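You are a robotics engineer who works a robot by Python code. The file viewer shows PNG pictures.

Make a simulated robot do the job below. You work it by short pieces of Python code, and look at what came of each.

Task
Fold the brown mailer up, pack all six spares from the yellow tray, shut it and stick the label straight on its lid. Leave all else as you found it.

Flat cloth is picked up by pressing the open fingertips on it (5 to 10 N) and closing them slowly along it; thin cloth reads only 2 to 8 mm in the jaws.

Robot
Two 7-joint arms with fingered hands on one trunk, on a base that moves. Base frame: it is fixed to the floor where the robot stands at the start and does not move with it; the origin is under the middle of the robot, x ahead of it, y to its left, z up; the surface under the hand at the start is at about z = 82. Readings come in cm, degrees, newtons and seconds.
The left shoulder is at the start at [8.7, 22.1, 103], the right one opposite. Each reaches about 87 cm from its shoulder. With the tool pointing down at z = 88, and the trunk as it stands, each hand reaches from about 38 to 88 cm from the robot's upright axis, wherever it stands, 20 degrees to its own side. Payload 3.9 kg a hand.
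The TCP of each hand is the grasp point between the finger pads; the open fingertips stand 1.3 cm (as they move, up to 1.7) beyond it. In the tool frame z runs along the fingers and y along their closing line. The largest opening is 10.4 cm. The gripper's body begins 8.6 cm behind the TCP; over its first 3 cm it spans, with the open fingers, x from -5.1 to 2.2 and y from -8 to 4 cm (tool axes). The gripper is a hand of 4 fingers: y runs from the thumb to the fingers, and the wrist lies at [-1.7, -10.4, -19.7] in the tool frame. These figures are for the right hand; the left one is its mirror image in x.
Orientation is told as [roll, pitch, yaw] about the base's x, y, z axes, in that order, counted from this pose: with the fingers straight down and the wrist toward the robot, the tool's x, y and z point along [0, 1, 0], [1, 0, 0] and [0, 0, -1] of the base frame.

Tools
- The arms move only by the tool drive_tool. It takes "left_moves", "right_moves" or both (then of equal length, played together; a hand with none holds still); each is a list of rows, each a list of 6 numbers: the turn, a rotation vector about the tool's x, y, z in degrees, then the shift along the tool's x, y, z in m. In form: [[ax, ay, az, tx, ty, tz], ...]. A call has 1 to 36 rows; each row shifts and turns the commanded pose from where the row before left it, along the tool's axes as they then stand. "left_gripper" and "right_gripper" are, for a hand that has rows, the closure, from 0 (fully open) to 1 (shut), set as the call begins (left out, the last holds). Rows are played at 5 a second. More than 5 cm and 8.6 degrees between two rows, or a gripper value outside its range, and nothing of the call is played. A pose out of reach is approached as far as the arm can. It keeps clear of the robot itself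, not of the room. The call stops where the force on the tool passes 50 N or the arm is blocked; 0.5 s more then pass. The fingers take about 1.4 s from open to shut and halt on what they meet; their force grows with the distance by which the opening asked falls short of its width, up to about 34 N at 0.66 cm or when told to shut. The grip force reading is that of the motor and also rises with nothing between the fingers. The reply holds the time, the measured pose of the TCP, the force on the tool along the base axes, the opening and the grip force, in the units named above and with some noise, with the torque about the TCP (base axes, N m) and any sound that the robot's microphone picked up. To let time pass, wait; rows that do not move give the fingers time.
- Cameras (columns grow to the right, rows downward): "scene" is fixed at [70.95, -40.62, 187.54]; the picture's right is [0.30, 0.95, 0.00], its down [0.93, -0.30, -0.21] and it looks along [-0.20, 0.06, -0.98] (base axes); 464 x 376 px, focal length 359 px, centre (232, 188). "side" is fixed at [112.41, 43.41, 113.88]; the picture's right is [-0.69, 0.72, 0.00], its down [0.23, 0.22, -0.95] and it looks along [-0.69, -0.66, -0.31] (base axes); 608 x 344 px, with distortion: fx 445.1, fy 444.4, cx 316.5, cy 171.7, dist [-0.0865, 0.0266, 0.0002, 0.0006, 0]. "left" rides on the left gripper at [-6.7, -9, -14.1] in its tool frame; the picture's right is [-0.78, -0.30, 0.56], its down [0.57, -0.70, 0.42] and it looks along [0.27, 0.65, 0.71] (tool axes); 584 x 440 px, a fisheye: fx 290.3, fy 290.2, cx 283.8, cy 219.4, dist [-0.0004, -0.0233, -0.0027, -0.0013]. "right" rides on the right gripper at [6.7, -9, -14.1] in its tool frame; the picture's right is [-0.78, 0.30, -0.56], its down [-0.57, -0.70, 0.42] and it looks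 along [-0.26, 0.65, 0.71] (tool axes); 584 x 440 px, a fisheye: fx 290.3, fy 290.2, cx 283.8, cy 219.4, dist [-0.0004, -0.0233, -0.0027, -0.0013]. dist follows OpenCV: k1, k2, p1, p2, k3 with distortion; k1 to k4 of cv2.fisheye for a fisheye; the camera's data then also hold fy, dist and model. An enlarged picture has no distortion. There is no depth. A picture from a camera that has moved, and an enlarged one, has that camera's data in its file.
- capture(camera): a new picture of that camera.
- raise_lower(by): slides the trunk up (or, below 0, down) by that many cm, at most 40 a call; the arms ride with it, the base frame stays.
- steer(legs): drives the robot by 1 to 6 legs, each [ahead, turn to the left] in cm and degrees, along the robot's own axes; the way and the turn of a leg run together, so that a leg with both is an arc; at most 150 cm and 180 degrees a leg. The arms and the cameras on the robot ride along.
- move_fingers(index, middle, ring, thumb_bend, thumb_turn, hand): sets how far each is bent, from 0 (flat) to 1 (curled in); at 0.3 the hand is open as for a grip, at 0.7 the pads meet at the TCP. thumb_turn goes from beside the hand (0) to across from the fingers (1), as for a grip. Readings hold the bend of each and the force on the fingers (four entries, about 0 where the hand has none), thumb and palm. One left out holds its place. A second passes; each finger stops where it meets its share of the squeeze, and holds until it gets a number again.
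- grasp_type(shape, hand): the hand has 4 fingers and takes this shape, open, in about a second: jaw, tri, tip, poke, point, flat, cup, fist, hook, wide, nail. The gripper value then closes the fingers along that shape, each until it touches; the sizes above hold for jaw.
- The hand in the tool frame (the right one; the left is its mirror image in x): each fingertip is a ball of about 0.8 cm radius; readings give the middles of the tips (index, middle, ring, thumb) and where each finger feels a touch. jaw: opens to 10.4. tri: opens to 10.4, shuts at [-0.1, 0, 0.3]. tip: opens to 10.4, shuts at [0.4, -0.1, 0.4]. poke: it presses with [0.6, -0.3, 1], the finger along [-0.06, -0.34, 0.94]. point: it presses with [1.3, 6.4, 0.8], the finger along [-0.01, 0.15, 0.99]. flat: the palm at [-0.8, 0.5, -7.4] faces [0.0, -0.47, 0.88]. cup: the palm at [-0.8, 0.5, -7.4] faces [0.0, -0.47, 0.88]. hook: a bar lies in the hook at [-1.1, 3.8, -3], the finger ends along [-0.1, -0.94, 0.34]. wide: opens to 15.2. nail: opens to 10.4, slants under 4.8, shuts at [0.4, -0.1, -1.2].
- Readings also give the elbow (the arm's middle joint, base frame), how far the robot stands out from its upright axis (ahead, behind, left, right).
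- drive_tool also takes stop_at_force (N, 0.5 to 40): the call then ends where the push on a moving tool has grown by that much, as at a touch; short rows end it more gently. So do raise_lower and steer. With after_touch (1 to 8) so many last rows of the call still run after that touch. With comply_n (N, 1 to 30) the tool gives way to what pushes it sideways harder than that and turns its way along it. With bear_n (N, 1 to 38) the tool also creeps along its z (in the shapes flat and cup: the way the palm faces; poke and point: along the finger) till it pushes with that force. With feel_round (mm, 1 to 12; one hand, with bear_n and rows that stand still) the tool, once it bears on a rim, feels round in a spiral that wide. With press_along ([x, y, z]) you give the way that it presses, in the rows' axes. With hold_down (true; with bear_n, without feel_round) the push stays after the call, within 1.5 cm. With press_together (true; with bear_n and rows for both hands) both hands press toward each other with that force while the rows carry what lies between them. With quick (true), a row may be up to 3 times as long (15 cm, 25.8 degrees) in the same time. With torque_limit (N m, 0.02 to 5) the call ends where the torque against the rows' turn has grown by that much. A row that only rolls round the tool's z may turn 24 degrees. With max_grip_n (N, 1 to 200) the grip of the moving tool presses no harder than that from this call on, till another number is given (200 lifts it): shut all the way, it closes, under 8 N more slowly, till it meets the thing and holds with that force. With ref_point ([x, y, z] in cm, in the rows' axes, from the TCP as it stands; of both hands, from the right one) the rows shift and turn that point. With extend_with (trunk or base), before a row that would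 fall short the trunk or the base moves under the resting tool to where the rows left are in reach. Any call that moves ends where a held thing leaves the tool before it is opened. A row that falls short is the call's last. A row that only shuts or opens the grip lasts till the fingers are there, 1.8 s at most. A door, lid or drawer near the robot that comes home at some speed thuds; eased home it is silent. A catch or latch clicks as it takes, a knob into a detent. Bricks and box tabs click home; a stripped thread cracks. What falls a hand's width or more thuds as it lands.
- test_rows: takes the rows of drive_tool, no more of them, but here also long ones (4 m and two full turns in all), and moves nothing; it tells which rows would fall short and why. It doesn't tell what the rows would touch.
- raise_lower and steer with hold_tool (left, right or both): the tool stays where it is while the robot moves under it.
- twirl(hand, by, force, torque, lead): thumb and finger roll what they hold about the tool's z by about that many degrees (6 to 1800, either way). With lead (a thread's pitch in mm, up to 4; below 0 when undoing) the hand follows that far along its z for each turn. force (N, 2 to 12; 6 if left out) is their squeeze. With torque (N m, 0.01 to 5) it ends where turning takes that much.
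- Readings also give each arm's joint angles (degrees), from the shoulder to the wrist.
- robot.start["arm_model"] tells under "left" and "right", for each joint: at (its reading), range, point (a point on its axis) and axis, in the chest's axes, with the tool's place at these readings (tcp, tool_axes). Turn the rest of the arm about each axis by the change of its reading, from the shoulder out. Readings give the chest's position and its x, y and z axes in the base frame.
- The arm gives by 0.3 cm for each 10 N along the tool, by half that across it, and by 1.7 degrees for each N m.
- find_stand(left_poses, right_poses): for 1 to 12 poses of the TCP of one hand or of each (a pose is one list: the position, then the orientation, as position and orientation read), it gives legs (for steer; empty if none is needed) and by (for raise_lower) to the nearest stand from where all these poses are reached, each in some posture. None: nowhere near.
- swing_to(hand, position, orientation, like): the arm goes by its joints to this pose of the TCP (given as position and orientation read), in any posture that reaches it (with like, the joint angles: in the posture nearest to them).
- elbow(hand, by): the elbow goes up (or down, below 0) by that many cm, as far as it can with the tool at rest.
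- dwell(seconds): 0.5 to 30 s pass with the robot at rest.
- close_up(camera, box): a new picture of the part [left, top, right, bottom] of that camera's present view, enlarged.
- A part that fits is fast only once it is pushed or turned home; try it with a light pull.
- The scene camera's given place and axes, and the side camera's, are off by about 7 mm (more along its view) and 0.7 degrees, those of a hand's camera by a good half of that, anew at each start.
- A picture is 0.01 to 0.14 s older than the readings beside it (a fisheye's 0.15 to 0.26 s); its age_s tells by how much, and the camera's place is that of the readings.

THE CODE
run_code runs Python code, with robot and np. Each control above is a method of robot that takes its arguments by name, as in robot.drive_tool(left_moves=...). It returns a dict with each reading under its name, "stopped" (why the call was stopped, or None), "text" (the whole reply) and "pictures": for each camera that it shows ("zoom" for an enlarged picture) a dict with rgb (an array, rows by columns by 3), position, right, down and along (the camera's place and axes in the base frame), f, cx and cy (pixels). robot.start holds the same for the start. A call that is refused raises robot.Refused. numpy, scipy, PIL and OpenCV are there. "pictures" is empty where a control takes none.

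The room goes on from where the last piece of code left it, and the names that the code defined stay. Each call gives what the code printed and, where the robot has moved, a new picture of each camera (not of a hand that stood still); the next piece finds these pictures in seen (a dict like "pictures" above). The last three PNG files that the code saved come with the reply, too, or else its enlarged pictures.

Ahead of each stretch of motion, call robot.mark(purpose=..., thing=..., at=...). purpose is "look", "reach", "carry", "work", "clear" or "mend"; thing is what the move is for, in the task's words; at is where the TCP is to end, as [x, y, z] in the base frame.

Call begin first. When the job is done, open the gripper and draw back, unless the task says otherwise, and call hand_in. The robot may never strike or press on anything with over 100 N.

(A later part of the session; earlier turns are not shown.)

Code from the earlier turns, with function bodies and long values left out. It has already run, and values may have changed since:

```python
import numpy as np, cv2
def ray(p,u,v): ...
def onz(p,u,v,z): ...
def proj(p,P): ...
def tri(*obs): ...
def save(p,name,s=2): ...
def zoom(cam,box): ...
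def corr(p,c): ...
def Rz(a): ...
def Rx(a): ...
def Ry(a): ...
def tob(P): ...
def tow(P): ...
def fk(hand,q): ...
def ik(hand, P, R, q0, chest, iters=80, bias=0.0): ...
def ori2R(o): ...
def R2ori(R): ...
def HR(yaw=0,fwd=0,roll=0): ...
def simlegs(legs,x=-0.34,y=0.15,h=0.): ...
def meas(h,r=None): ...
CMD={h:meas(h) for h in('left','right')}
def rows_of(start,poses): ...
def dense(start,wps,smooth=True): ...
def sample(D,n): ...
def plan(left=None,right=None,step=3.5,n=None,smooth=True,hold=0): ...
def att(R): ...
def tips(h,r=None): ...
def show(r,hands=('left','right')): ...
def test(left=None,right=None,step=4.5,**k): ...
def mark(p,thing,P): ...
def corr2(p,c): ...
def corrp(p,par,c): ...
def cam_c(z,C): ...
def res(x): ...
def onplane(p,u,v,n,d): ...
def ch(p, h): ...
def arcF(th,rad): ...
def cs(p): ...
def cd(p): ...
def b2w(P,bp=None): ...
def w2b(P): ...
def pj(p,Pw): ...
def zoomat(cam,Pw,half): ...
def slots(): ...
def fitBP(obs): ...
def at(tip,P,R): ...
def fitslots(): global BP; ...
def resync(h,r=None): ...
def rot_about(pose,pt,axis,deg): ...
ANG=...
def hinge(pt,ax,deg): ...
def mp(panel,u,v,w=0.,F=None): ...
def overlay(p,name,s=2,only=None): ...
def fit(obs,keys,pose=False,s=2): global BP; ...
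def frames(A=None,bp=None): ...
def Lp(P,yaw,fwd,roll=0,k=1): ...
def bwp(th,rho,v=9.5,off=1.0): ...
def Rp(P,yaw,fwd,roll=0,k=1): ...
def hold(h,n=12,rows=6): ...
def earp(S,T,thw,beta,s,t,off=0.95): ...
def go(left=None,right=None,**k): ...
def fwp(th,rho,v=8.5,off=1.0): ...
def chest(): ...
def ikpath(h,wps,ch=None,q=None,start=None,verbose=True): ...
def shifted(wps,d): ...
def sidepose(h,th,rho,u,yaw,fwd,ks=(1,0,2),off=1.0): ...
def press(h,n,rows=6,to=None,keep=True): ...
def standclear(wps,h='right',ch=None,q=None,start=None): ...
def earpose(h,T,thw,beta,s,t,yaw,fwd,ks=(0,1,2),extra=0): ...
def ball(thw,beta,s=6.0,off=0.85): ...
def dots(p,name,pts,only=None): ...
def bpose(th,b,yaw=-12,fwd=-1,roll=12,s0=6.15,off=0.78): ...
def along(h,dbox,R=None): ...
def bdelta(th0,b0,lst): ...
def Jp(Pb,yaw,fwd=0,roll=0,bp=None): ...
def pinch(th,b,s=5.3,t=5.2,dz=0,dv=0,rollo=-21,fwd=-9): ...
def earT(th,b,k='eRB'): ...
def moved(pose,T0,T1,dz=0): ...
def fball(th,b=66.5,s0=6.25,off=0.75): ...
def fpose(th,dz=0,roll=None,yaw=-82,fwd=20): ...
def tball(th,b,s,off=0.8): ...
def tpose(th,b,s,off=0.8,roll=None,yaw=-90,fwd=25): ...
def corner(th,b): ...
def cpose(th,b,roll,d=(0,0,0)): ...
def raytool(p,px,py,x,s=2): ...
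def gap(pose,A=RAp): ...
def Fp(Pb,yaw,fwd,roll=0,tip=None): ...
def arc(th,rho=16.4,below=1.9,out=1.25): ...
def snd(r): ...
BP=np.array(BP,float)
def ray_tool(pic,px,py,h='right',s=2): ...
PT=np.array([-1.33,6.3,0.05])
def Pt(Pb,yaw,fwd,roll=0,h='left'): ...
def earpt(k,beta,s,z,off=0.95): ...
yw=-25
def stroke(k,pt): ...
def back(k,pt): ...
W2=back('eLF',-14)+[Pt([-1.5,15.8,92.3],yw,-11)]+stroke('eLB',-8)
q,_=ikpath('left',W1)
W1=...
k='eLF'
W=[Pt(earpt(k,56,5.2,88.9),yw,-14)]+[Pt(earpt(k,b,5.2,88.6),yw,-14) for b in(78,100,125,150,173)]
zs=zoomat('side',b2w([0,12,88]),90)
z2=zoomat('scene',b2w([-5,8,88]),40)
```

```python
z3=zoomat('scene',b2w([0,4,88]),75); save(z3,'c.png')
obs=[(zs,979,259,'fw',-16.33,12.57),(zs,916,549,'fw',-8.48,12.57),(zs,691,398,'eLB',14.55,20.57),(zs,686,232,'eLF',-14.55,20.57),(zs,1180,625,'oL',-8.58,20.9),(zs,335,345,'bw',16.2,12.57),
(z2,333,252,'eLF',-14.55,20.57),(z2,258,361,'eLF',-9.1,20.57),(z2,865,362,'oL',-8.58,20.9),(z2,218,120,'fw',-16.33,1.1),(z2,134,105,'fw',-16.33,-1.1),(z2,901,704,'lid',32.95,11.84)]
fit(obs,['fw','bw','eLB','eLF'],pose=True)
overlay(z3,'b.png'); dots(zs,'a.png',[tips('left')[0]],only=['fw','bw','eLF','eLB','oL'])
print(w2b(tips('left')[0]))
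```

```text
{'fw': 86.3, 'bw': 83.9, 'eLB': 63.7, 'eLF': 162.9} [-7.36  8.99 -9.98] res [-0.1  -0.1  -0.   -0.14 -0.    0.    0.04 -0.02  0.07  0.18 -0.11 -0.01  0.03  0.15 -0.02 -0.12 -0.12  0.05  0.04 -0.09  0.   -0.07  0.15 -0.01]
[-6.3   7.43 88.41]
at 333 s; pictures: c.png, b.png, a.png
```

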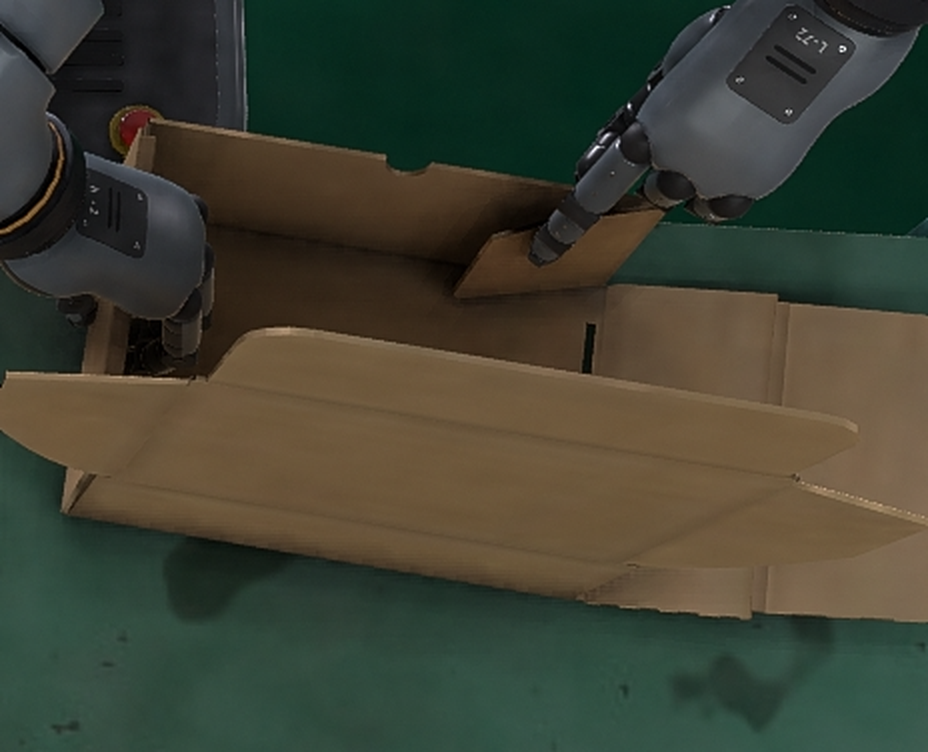

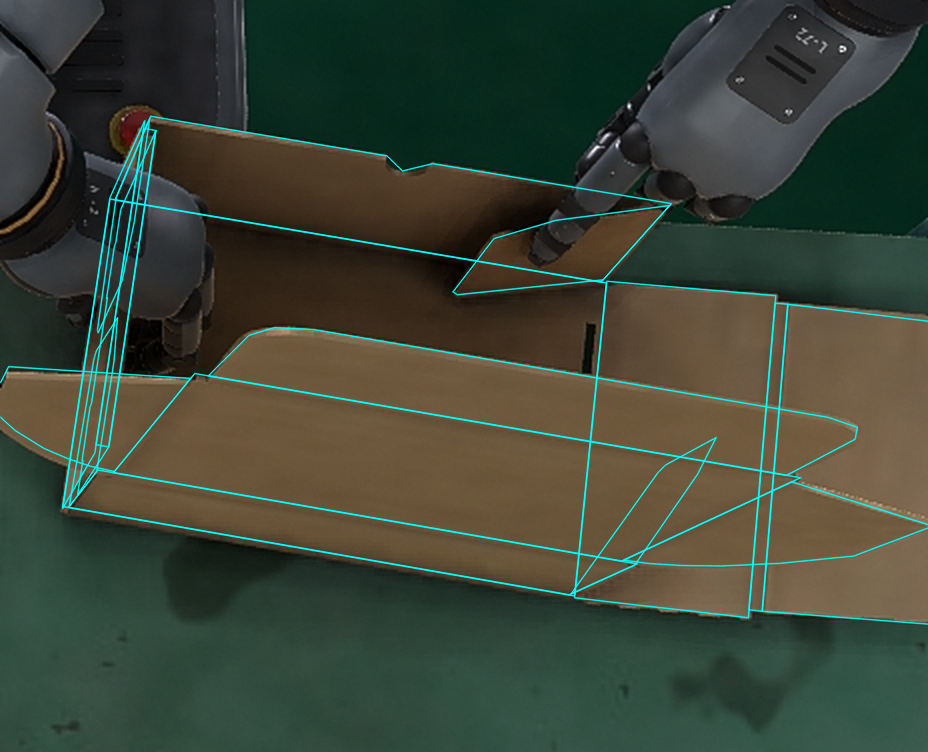

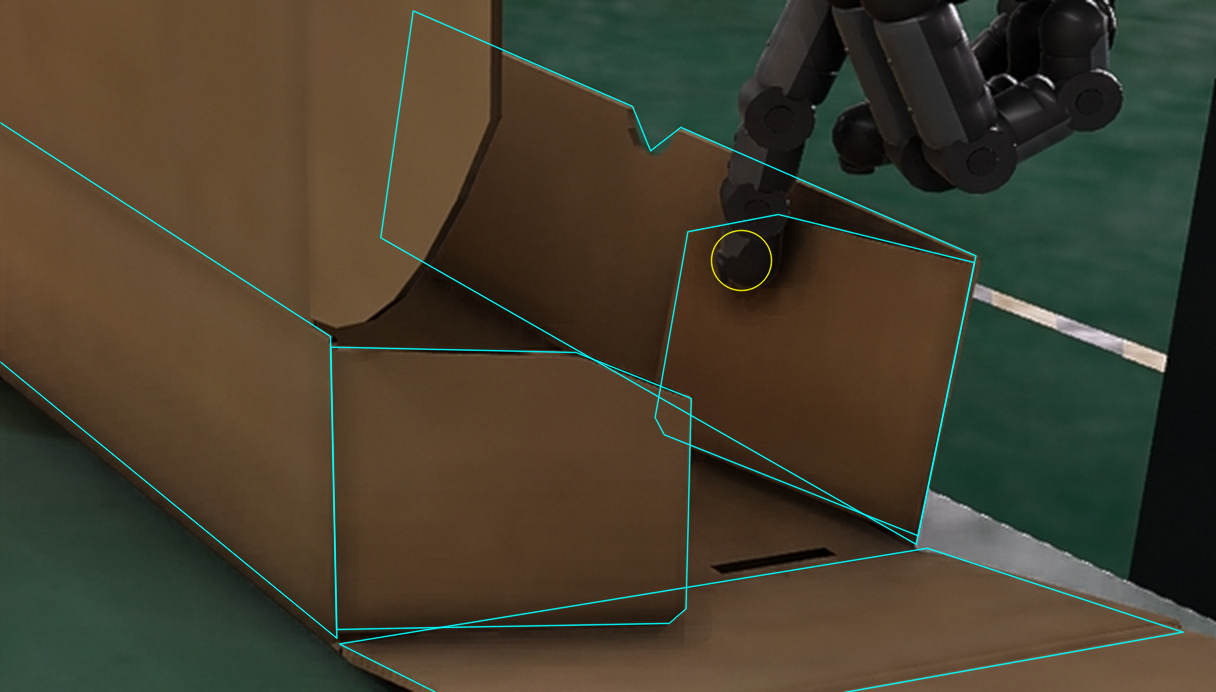

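```python
CMD['left']=meas('left'); k='eLF'; yw=-27
W=[Pt(earpt(k,177,5.3,88.5),yw,-14)]
r=go(left=W,n=2,hold=1); print(np.round(w2b(tips('left')[0]),2))
z2=zoomat('scene',b2w([-5,8,88]),40); save(z2,'c.png')
W=[Pt(earpt(k,b,5.2,z),yw,-14) for b,z in((150,88.6),(125,88.6),(100,88.7),(76,89.2))]+[Pt([-2.5,17.0,91.6],yw,-12),Pt([2.5,17.9,92.0],yw,-9),Pt(earpt('eLB',50,5.2,91.4),yw,-8)]
mark('reach','left back ear of the mailer',W[-1][0])
r=go(left=W,step=2.2); print(np.round(w2b(tips('left')[0]),2))
ANG[k]=87
zs=zoomat('side',b2w([0,12,88]),90); dots(zs,'a.png',[tips('left')[0]],only=['fw','bw','eLF','eLB','oL'])
z3=zoomat('scene',b2w([0,4,88]),75); overlay(z3,'b.png')
```

```text
t 333.9 stopped None {}
left [-17.68  22.33  90.33] [-37.3 -14.4   0.4] cmd-meas [-0.02 -0.06 -0.26] F [ 0.4 -0.7 -0.3] open 9.62 ff [0.8, 0.0, 0.1, 0.0, 0.0, 0.1] elb [-49.  48. 110.] q [ 19.  64. -32. 126.  58. -72.  16.]
  > left_touch: [[-1.78, 5.82, 0.08], -, -, -]
  > right_touch: [[0.8, 1.15, 0.37], [-1.12, 1.12, 0.47], [-3.1, 1.0, 0.1], [-0.18, 0.17, 0.21]]
  > left joints allow a turn about the tool's z of: [200.0, -130.0]
[-7.6   7.45 88.86]
t 336.4 stopped None {}
left [-2.56 29.12 92.58] [-37.3  -8.6   0.3] cmd-meas [-0.1   0.02 -0.25] F [-1.   0.1  0.6] open 0.0 ff [0.0, 0.1, 0.0, 0.1, 0.0, 0.1] elb [-41.  44. 111.] q [ 36.  56. -32.  92.  69. -69.  -8.]
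  > right_touch: [[0.9, 1.33, 0.39], [-1.04, 1.04, 0.46], [-3.05, 1.06, 0.1], [-0.17, 0.21, 0.1]]
  > left joints allow a turn about the tool's z of: [70.0, -110.0]
[ 6.19 16.68 91.62]
at 336 s; pictures: scene, left, side, c.png, a.png, b.png
```

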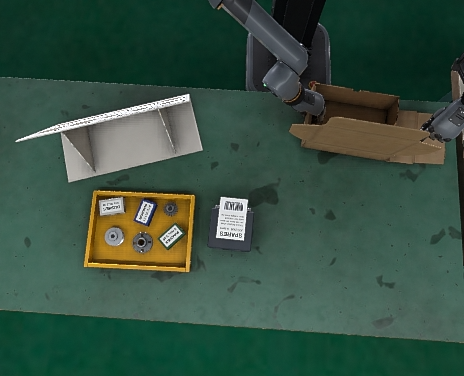

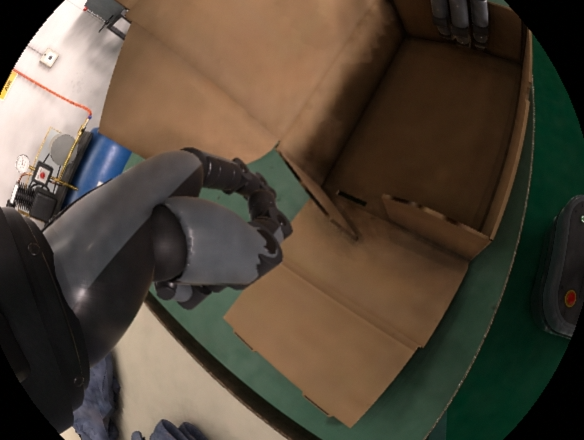

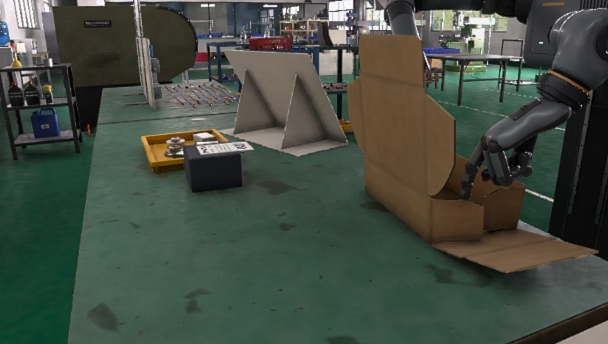

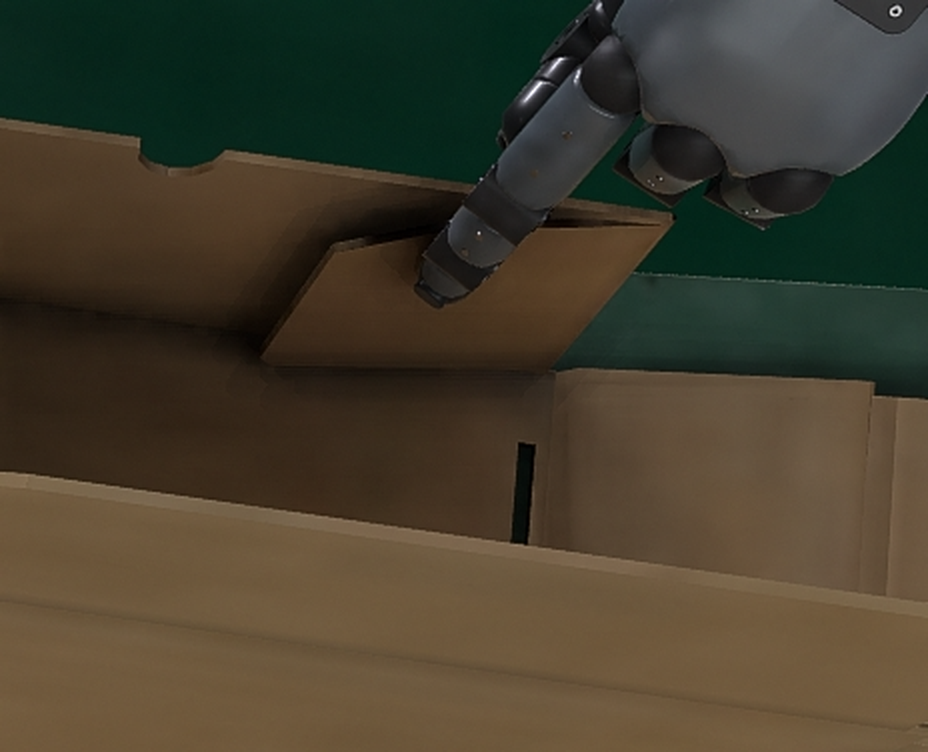

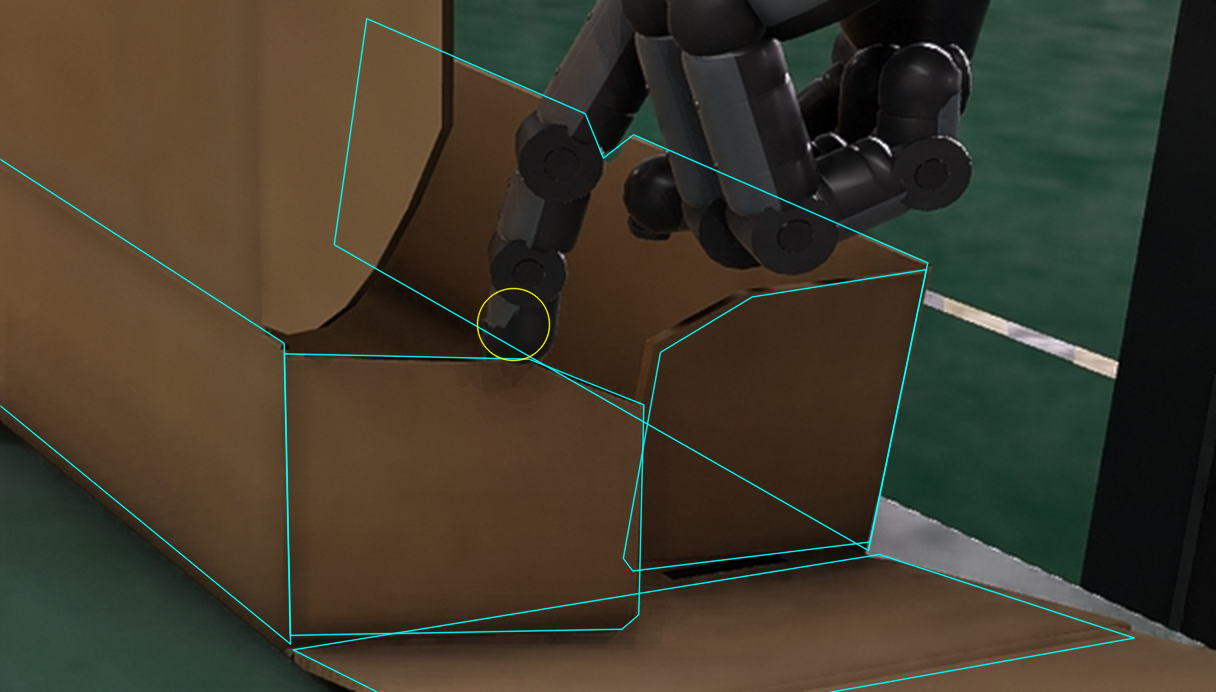

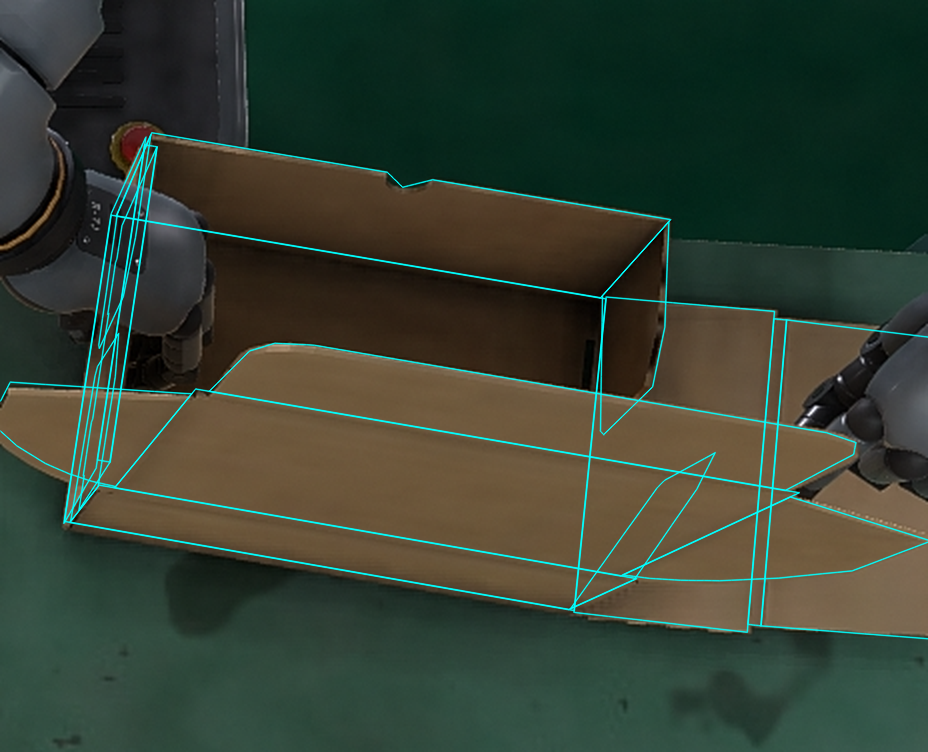

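```python
ANG['eLF']=89; k='eLB'; CMD['left']=meas('left')
W=[Pt(earpt(k,54,5.2,88.9),-26,-8)]+[Pt(earpt(k,b,5.2,88.6),y,p) for b,y,p in((78,-24,-8),(100,-22,-8),(125,-20,-7),(150,-18,-5),(177,-17,-3))]
mark('work','left back ear of the mailer',W[-1][0])
r=go(left=W,step=1.5,hold=1)
print(np.round([w2b(t) for t in tips('left')],2))
ANG[k]=170
zs=zoomat('side',b2w([0,12,88]),90); dots(zs,'a.png',[tips('left')[0]],only=['fw','bw','eLF','eLB','oL'])
z3=zoomat('scene',b2w([0,4,88]),75); overlay(z3,'b.png')
zl=zoom('left',[180,80,400,300]); save(zl,'c.png')
```

```text
t 339.0 stopped None {}
left [-3.3  18.9  89.02] [-26.9  -2.4  -0.3] cmd-meas [ 0.05  0.07 -0.04] F [0.2 0.5 0.1] open 0.0 ff [0.7, 0.0, 0.0, 0.1, 0.1, 0.1] elb [-42.  42. 107.] q [ 32.  47. -37. 100.  47. -62.  18.]
  > left_touch: [[-1.78, 6.95, -0.19], -, -, -]
  > right_touch: [[0.88, 1.47, 0.41], [-1.01, 1.01, 0.4], [-2.93, 0.71, -0.04], [-0.02, 0.33, 0.25]]
  > left joints allow a turn about the tool's z of: [100.0, -100.0]
[[ 7.83  7.44 88.73]
 [ 2.12 11.67 94.69]
 [ 2.52 13.61 95.14]
 [ 4.77  7.77 91.57]]
at 339 s; pictures: scene, left, side, a.png, b.png, c.png
```

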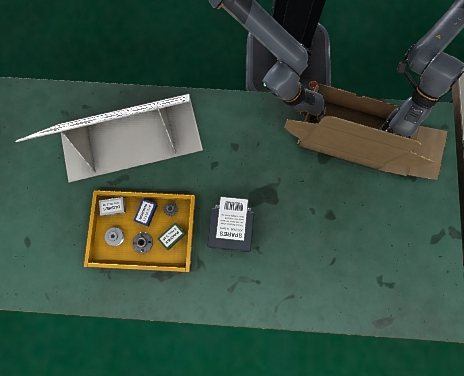

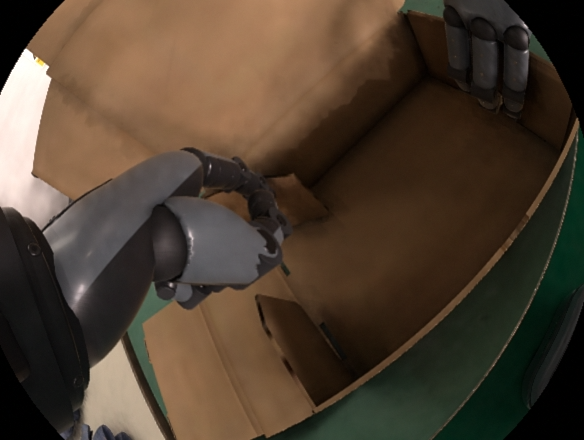

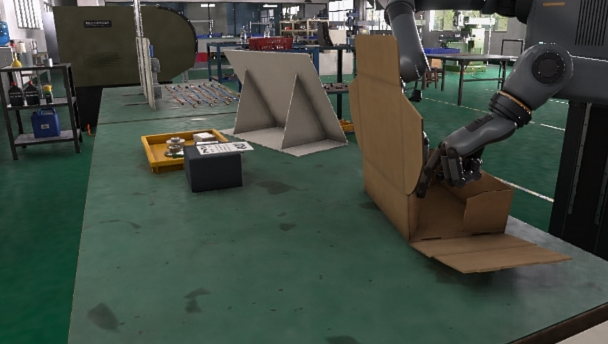

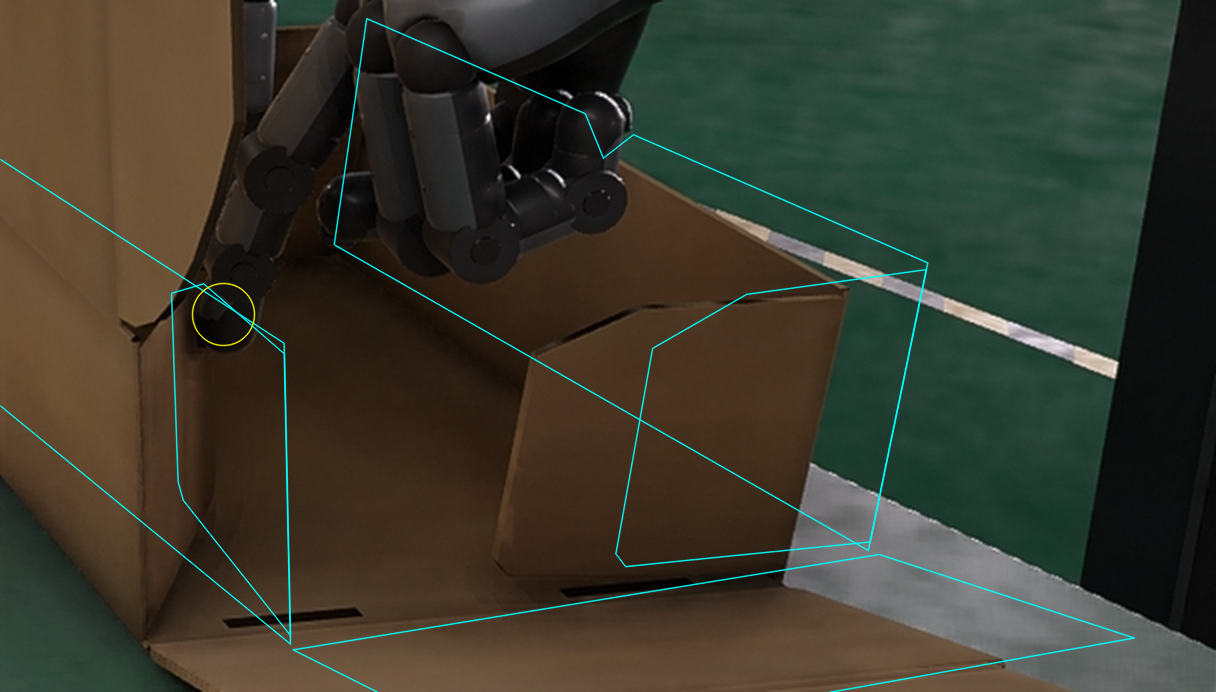

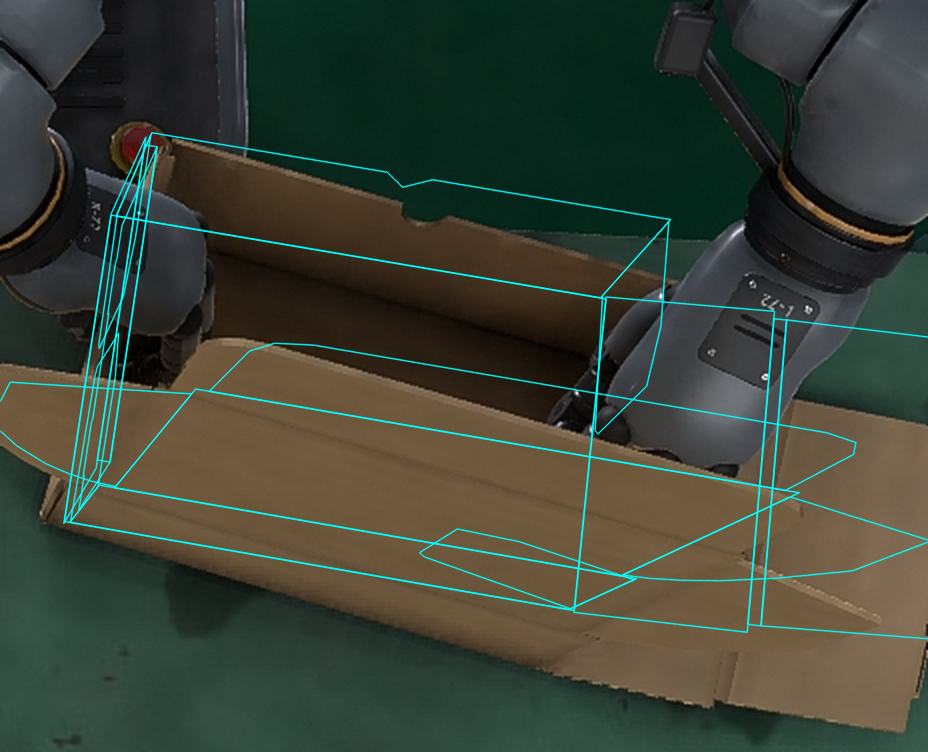

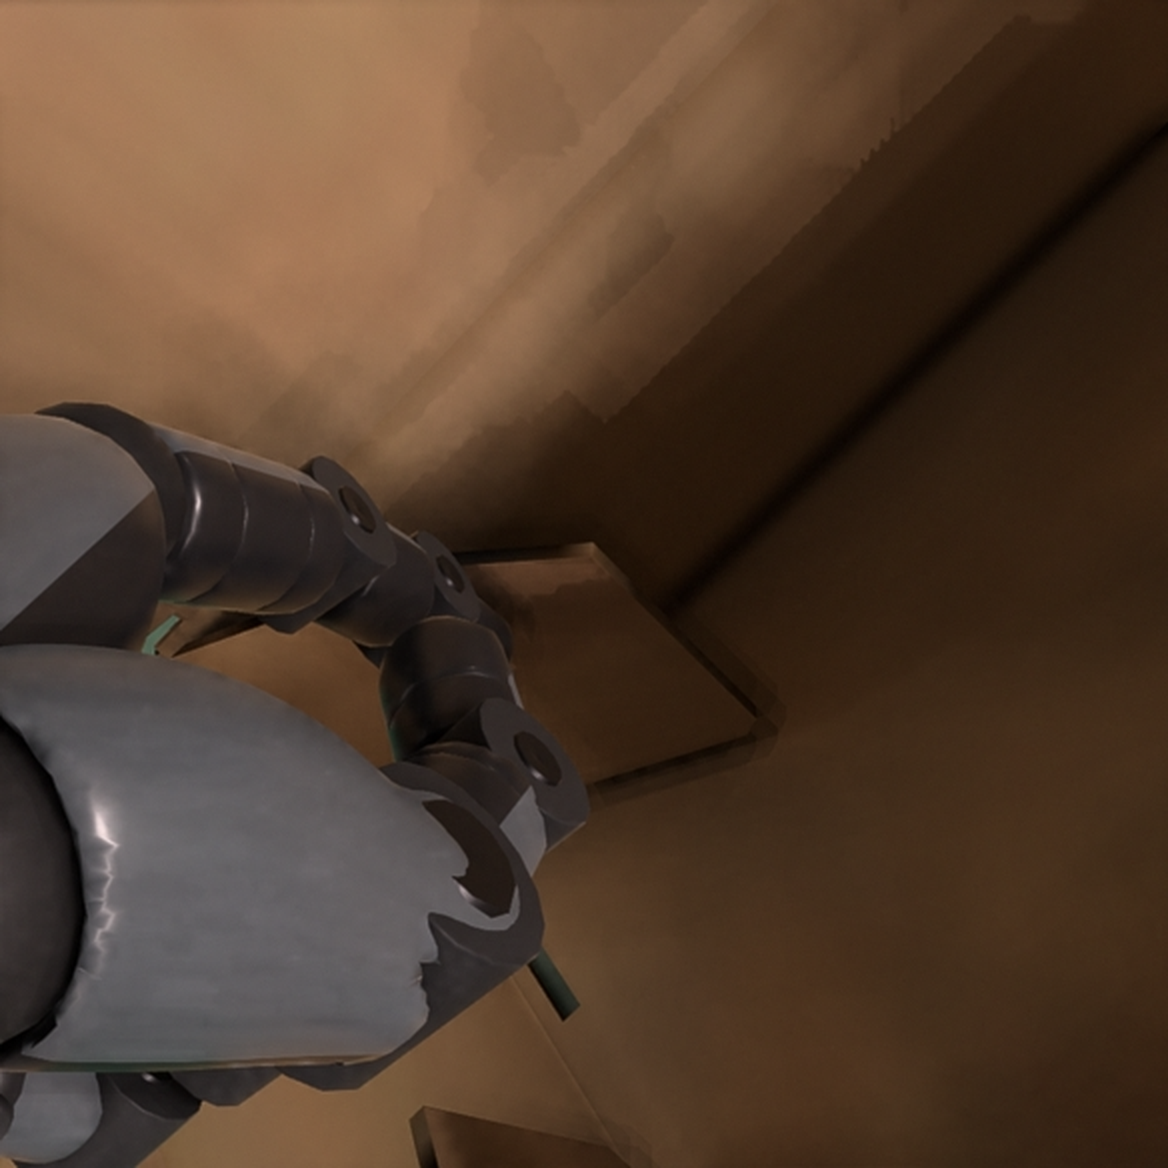

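```python
CMD['right']=meas('right'); mark('work','mailer, held down by its right wall',CMD['right'][0])
r=hold('right',14,5)
z3=zoomat('scene',b2w([2,4,88]),80); save(z3,'b.png')
zs=zoomat('side',b2w([2,12,88]),90); save(zs,'a.png')
```

```text
t 340.5 stopped None {}
right [-10.89  -3.6   84.41] [84.   0.1 -2.9] cmd-meas [0. 0. 0.] F [-2.4 -3.5 13.2] open 0.82 ff [12.0, 5.2, 0.7, 0.0, 21.9, 0.0] elb [-32. -35. 123.] q [  81.   50. -100.   95.  115.  -27.  -44.]
  > left_mean force: [-0.3, 0.72, 0.06]
  > left_touch: [[-1.77, 7.05, -0.29], -, -, -]
  > right_mean force: [-2.51, -2.03, 12.0]
  > right_touch: [[0.87, 1.43, 0.44], [-0.99, 0.98, 0.3], [-2.89, 0.66, 0.1], [-0.01, 0.28, 0.19]]
  > right joints allow a turn about the tool's z of: [10.0, -150.0]
at 340 s; pictures: scene, left, side, b.png, a.png
```

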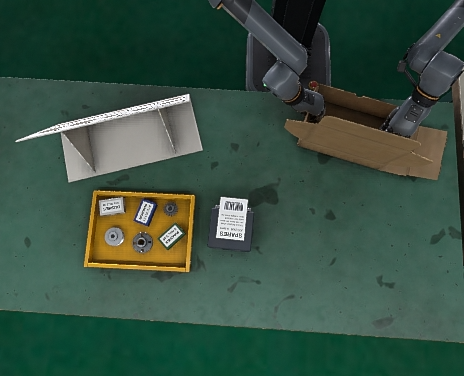

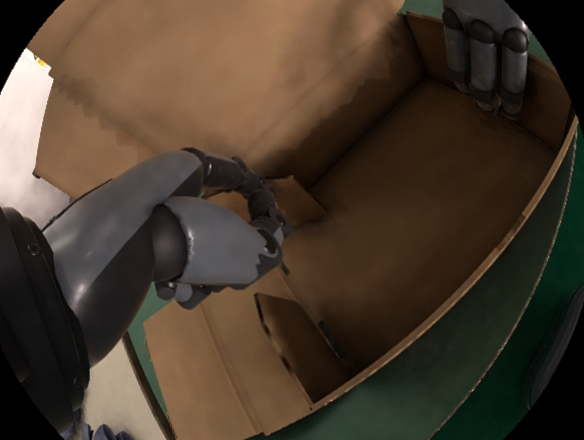

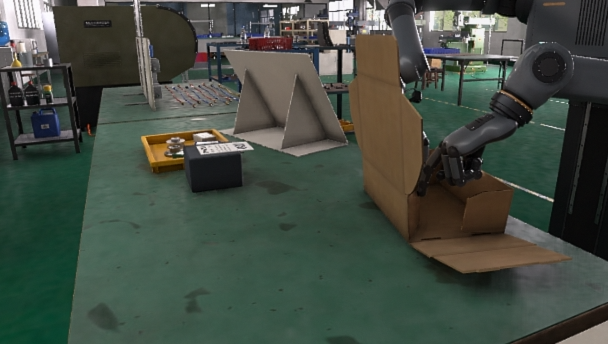

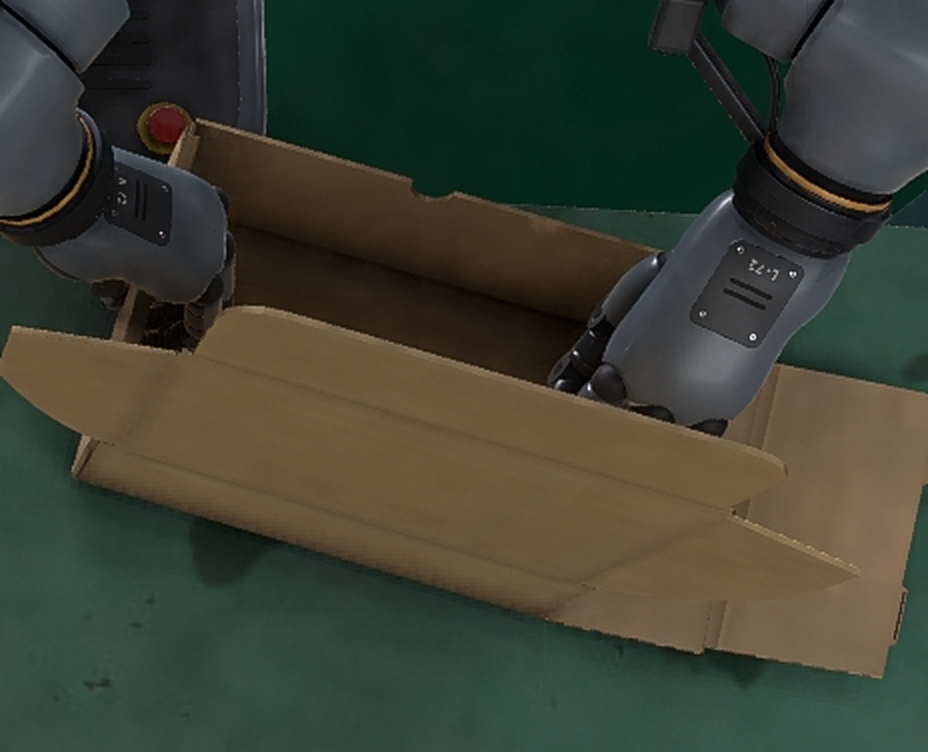

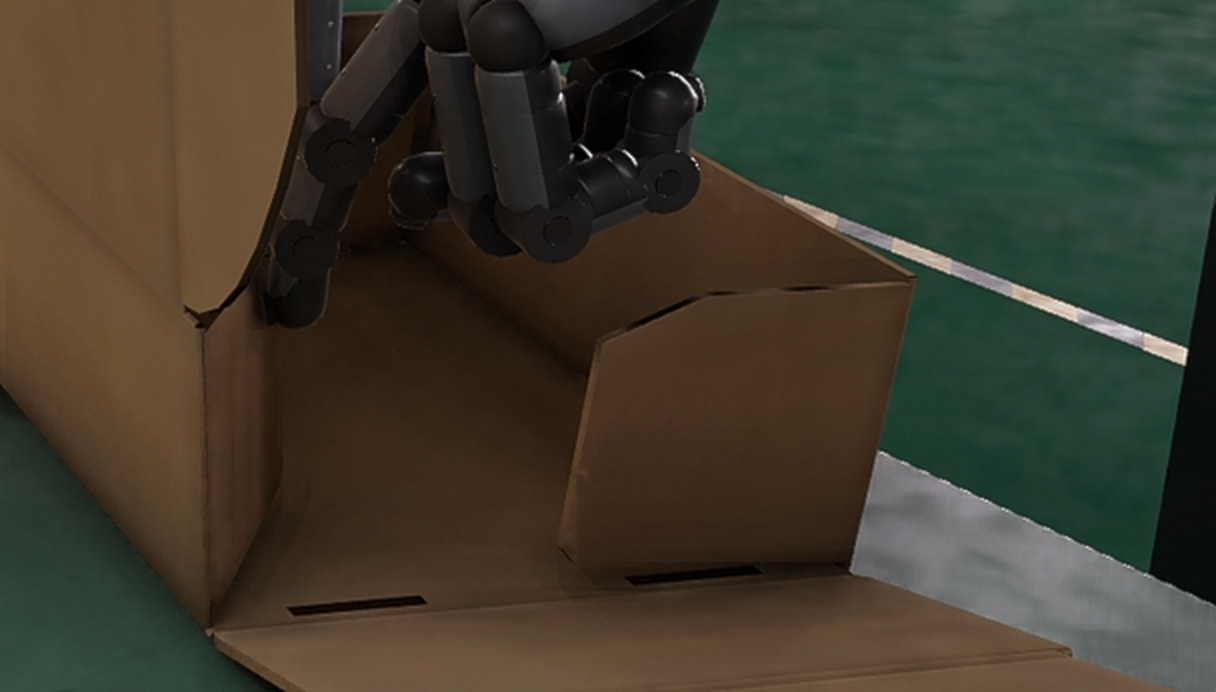

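```python
ANG['eLB']=150
obs=[(zs,915,279,'fw',-16.33,12.57),(zs,849,572,'fw',-8.48,12.57),(zs,600,345,'eLF',-14.55,20.57),(zs,1070,652,'oL',-8.58,20.9),(zs,204,328,'bw',16.2,12.57),(zs,210,630,'bw',8.48,12.57),(zs,281,484,'eLB',9.1,20.57),
(z3,197,121,'fw',-16.33,-12.57),(z3,74,476,'oR',8.58,-12.85),(z3,705,653,'oL',8.58,20.9),(z3,859,573,'dL',29.73,18.74),(z3,13,328,'dR',29.73,-18.74),(z3,734,511,'lid',32.95,11.84)]
fit(obs,['fw','bw','eLB','eLF','oL'],pose=True)
X=w2b(tips('left')[0]); print(X,[np.round(earpt('eLB',b,5.3,88.6),2) for b in(150,160,170,175)])
CMD['left']=meas('left'); yb=att(CMD['left'][1])[0]-BP[2]; print(yb)
W=[Pt(earpt('eLB',163,5.3,88.6),yb,-2),Pt(earpt('eLB',174,5.3,88.6),yb,-1)]
mark('work','left back ear of the mailer',W[-1][0])
r=go(left=W,step=0.9,hold=1)
zs=zoomat('side',b2w([2,12,88]),90); ANG['eLB']=172; dots(zs,'a.png',[tips('left')[0]],only=['fw','bw','eLF','eLB','oL'])
zl=zoom('left',[180,80,400,300]); save(zl,'c.png')
```

```text
{'fw': 85.7, 'bw': 84.2, 'eLB': 144.4, 'eLF': 89.1, 'oL': 13.1} [ -5.65   8.53 -17.15] res [-0.11 -0.12 -0.03 -0.1   0.01 -0.01  0.07 -0.01 -0.18  0.1  -0.04 -0.09  0.05 -0.57 -0.04 -0.1  -0.06  0.06 -0.08 -0.02  0.23  0.09  0.13 -0.15
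  0.25  0.04]
[ 5.08  8.24 88.81] [array([ 5.64,  8.46, 88.6 ]), array([ 6.42,  7.91, 88.6 ]), array([ 7.27,  7.52, 88.6 ]), array([ 7.72,  7.37, 88.6 ])]
-9.748923510821783
t 341.8 stopped None {}
left [-1.26 17.56 88.7 ] [-26.9  -1.7   0.3] cmd-meas [ 0.07 -0.17  0.06] F [-2.1  1.   0. ] open 0.0 ff [1.6, 0.1, 0.0, 0.0, 0.0, 0.1] elb [-40.  40. 106.] q [ 35.  43. -39.  94.  45. -61.  17.]
  > left_touch: [[-0.91, 6.97, 0.4], -, -, -]
  > right_touch: [[0.91, 1.34, 0.41], [-1.01, 1.02, 0.39], [-2.91, 0.58, 0.02], [-0.08, 0.35, 0.21]]
  > left joints allow a turn about the tool's z of: [90.0, -140.0]
at 342 s; pictures: scene, left, side, a.png, c.png
```

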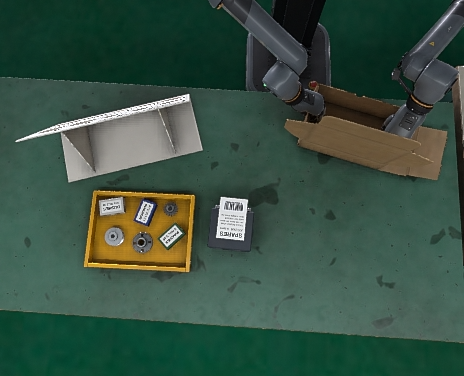

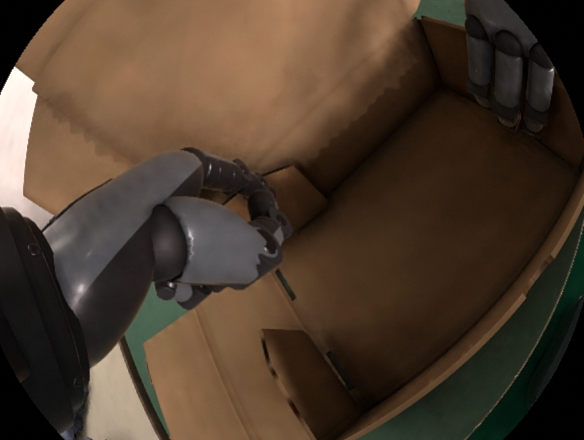

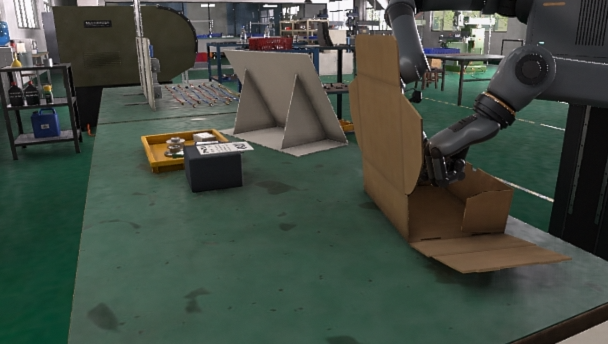

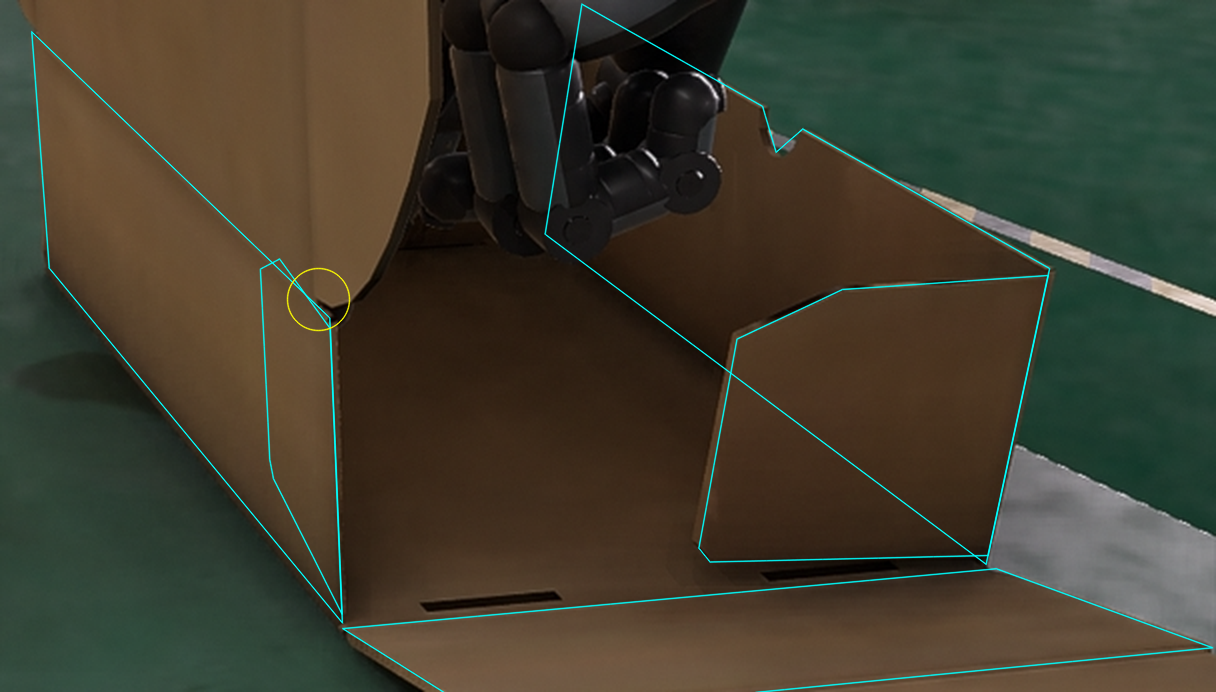

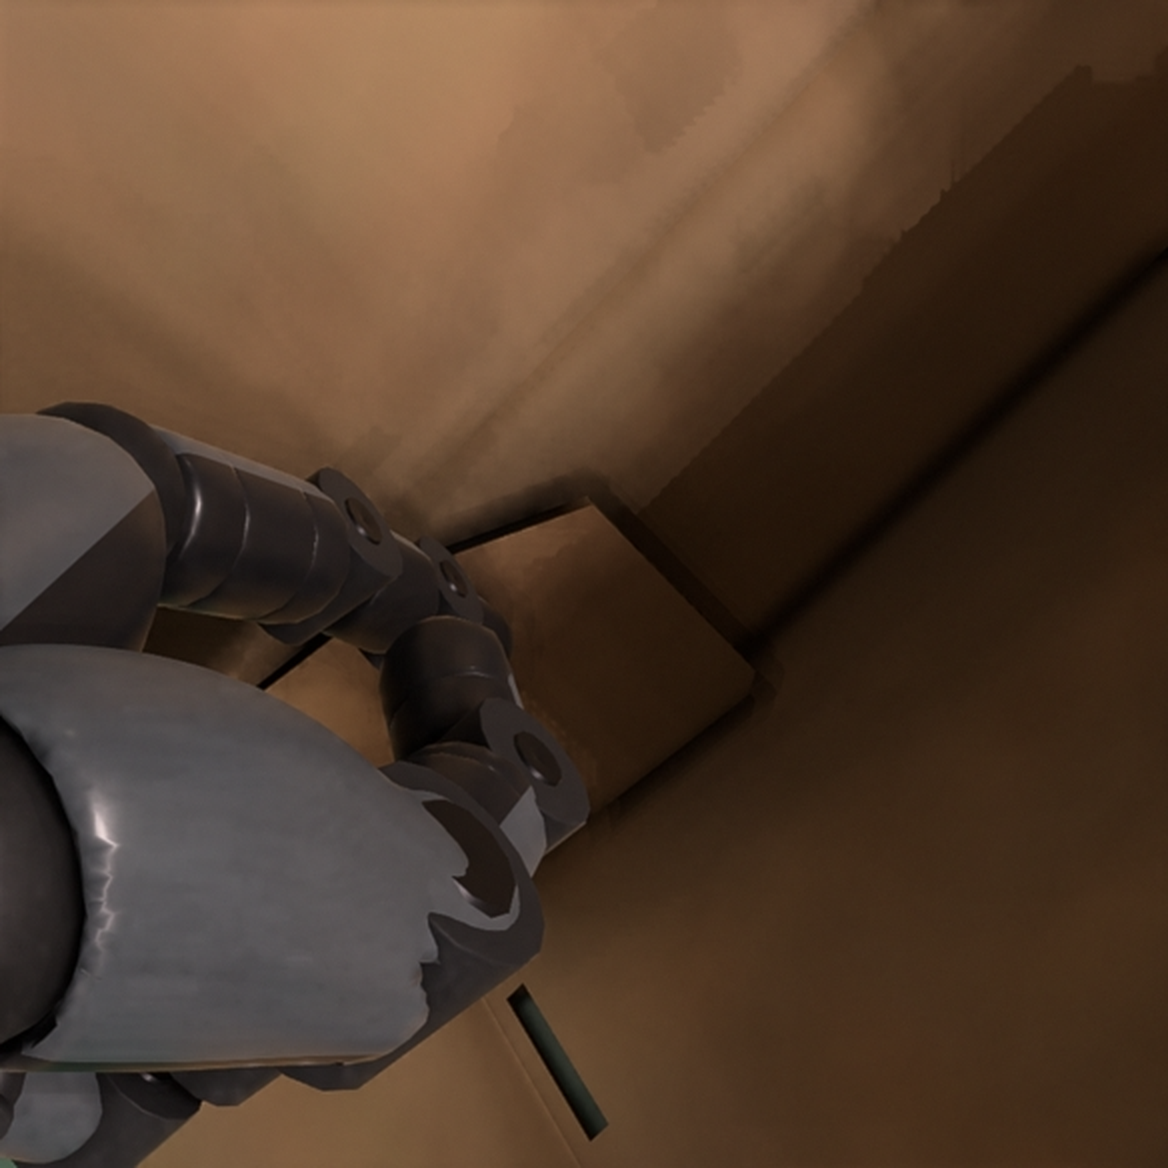

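```python
FTL=np.array([1.06,3.05,0.3])
def FpL(Pb,yaw,fwd,roll=0,tip=None): return at(FTL if tip is None else tip,b2w(Pb),HR(yaw+BP[2],fwd,roll))
poses={'under':Pt([-2.2,30.5,83.3],-70,18),'60':Pt([-2.2,20.8,94],-80,18),'up':FpL([0,14.5,95.3],-88,18),'down':FpL([0,8.35,86.2],-90,14),'pinch':Jp([-1.2,12.55,84.6],-90,0)}
for k,(P,R) in poses.items(): print(k,P.round(1),'wrist',(P+R@np.array([1.7,-10.4,-19.7])).round(1),'cam',(P+R@np.array([-6.7,-9,-14.1])).round(1))
print(chest())
```

```text
under [ 2.3 44.4 81.4] wrist [ 3.2 60.4 96.9] cam [-5.1 57.  92. ]
60 [ 0.5 34.8 92.1] wrist [  4.1  50.5 107.6] cam [ -4.6  48.5 102.7]
up [-1.6 25.5 94.6] wrist [  4.2  40.5 110.2] cam [ -4.7  39.8 105.3]
down [-3.3 19.7 85.8] wrist [  2.7  33.4 102.4] cam [-6.1 33.3 97.3]
pinch [-3.1 20.9 84.6] wrist [  1.6  30.3 104.3] cam [-6.8 31.4 98.7]
(array([-66.58,   1.28, 122.1 ]), np.float64(-0.9033918322957071))
at 342 s; pictures: none, as the robot has not moved
```

```python
CMD['left']=meas('left'); k='eLB'
W=[Pt(earpt(k,b,5.2,z),y,p) for b,z,y,p in((150,88.7,-11,-3),(125,88.7,-13,-5),(100,88.8,-16,-6),(78,89.4,-20,-6))]+[Pt([1.5,17.5,92.2],-28,-3)]
mark('clear','left back ear of the mailer',W[-1][0])
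r=go(left=W,step=2.2); ANG['eLB']=89
zs=zoomat('side',b2w([2,12,88]),90); overlay(zs,'a.png',only=['fw','bw','eLF','eLB','oL'])
P,R=meas('right'); CMD['right']=(P+[0,0,-0.4],R)
Rw=[(P+[0.1,-0.6,0.1],R),(P+[0.6,-11,0.1],R)]
print(standclear(Rw))
Lg=at(PT,np.array([-7.5,27.0,91.5]),HR(-72,14))
test(left=[Lg],right=Rw)
```

```text
t 344.5 stopped None {}
left [-2.35 30.02 92.61] [-45.1  -2.6   0. ] cmd-meas [-0.19  0.18 -0.03] F [-0.3  1.1  0. ] open 9.61 ff [0.0, 0.0, 0.0, 0.1, 0.0, 0.0] elb [-42.  45. 111.] q [ 34.  57. -28.  90.  77. -64. -21.]
  > right_touch: [[0.94, 1.44, 0.36], [-1.09, 0.98, 0.29], [-2.89, 0.69, 0.05], [-0.1, 0.3, 0.23]]
  > left joints allow a turn about the tool's z of: [70.0, -130.0]
[14.2 11.3  7.9]
every row is in reach
left fingertips at the last pose, as now bent (base frame): [[47.4, 23.2, 91.4], [49.8, 31.4, 95.1], [51.7, 31.8, 95.5], [46.8, 27.1, 93.1]]
right fingertips at the last pose, as now bent (base frame): [[31.5, -13.3, 83.7], [33.2, -14.4, 83.9], [34.8, -15.5, 84.2], [31.4, -15.7, 84.0]]
at 345 s; pictures: scene, left, side, a.png
```

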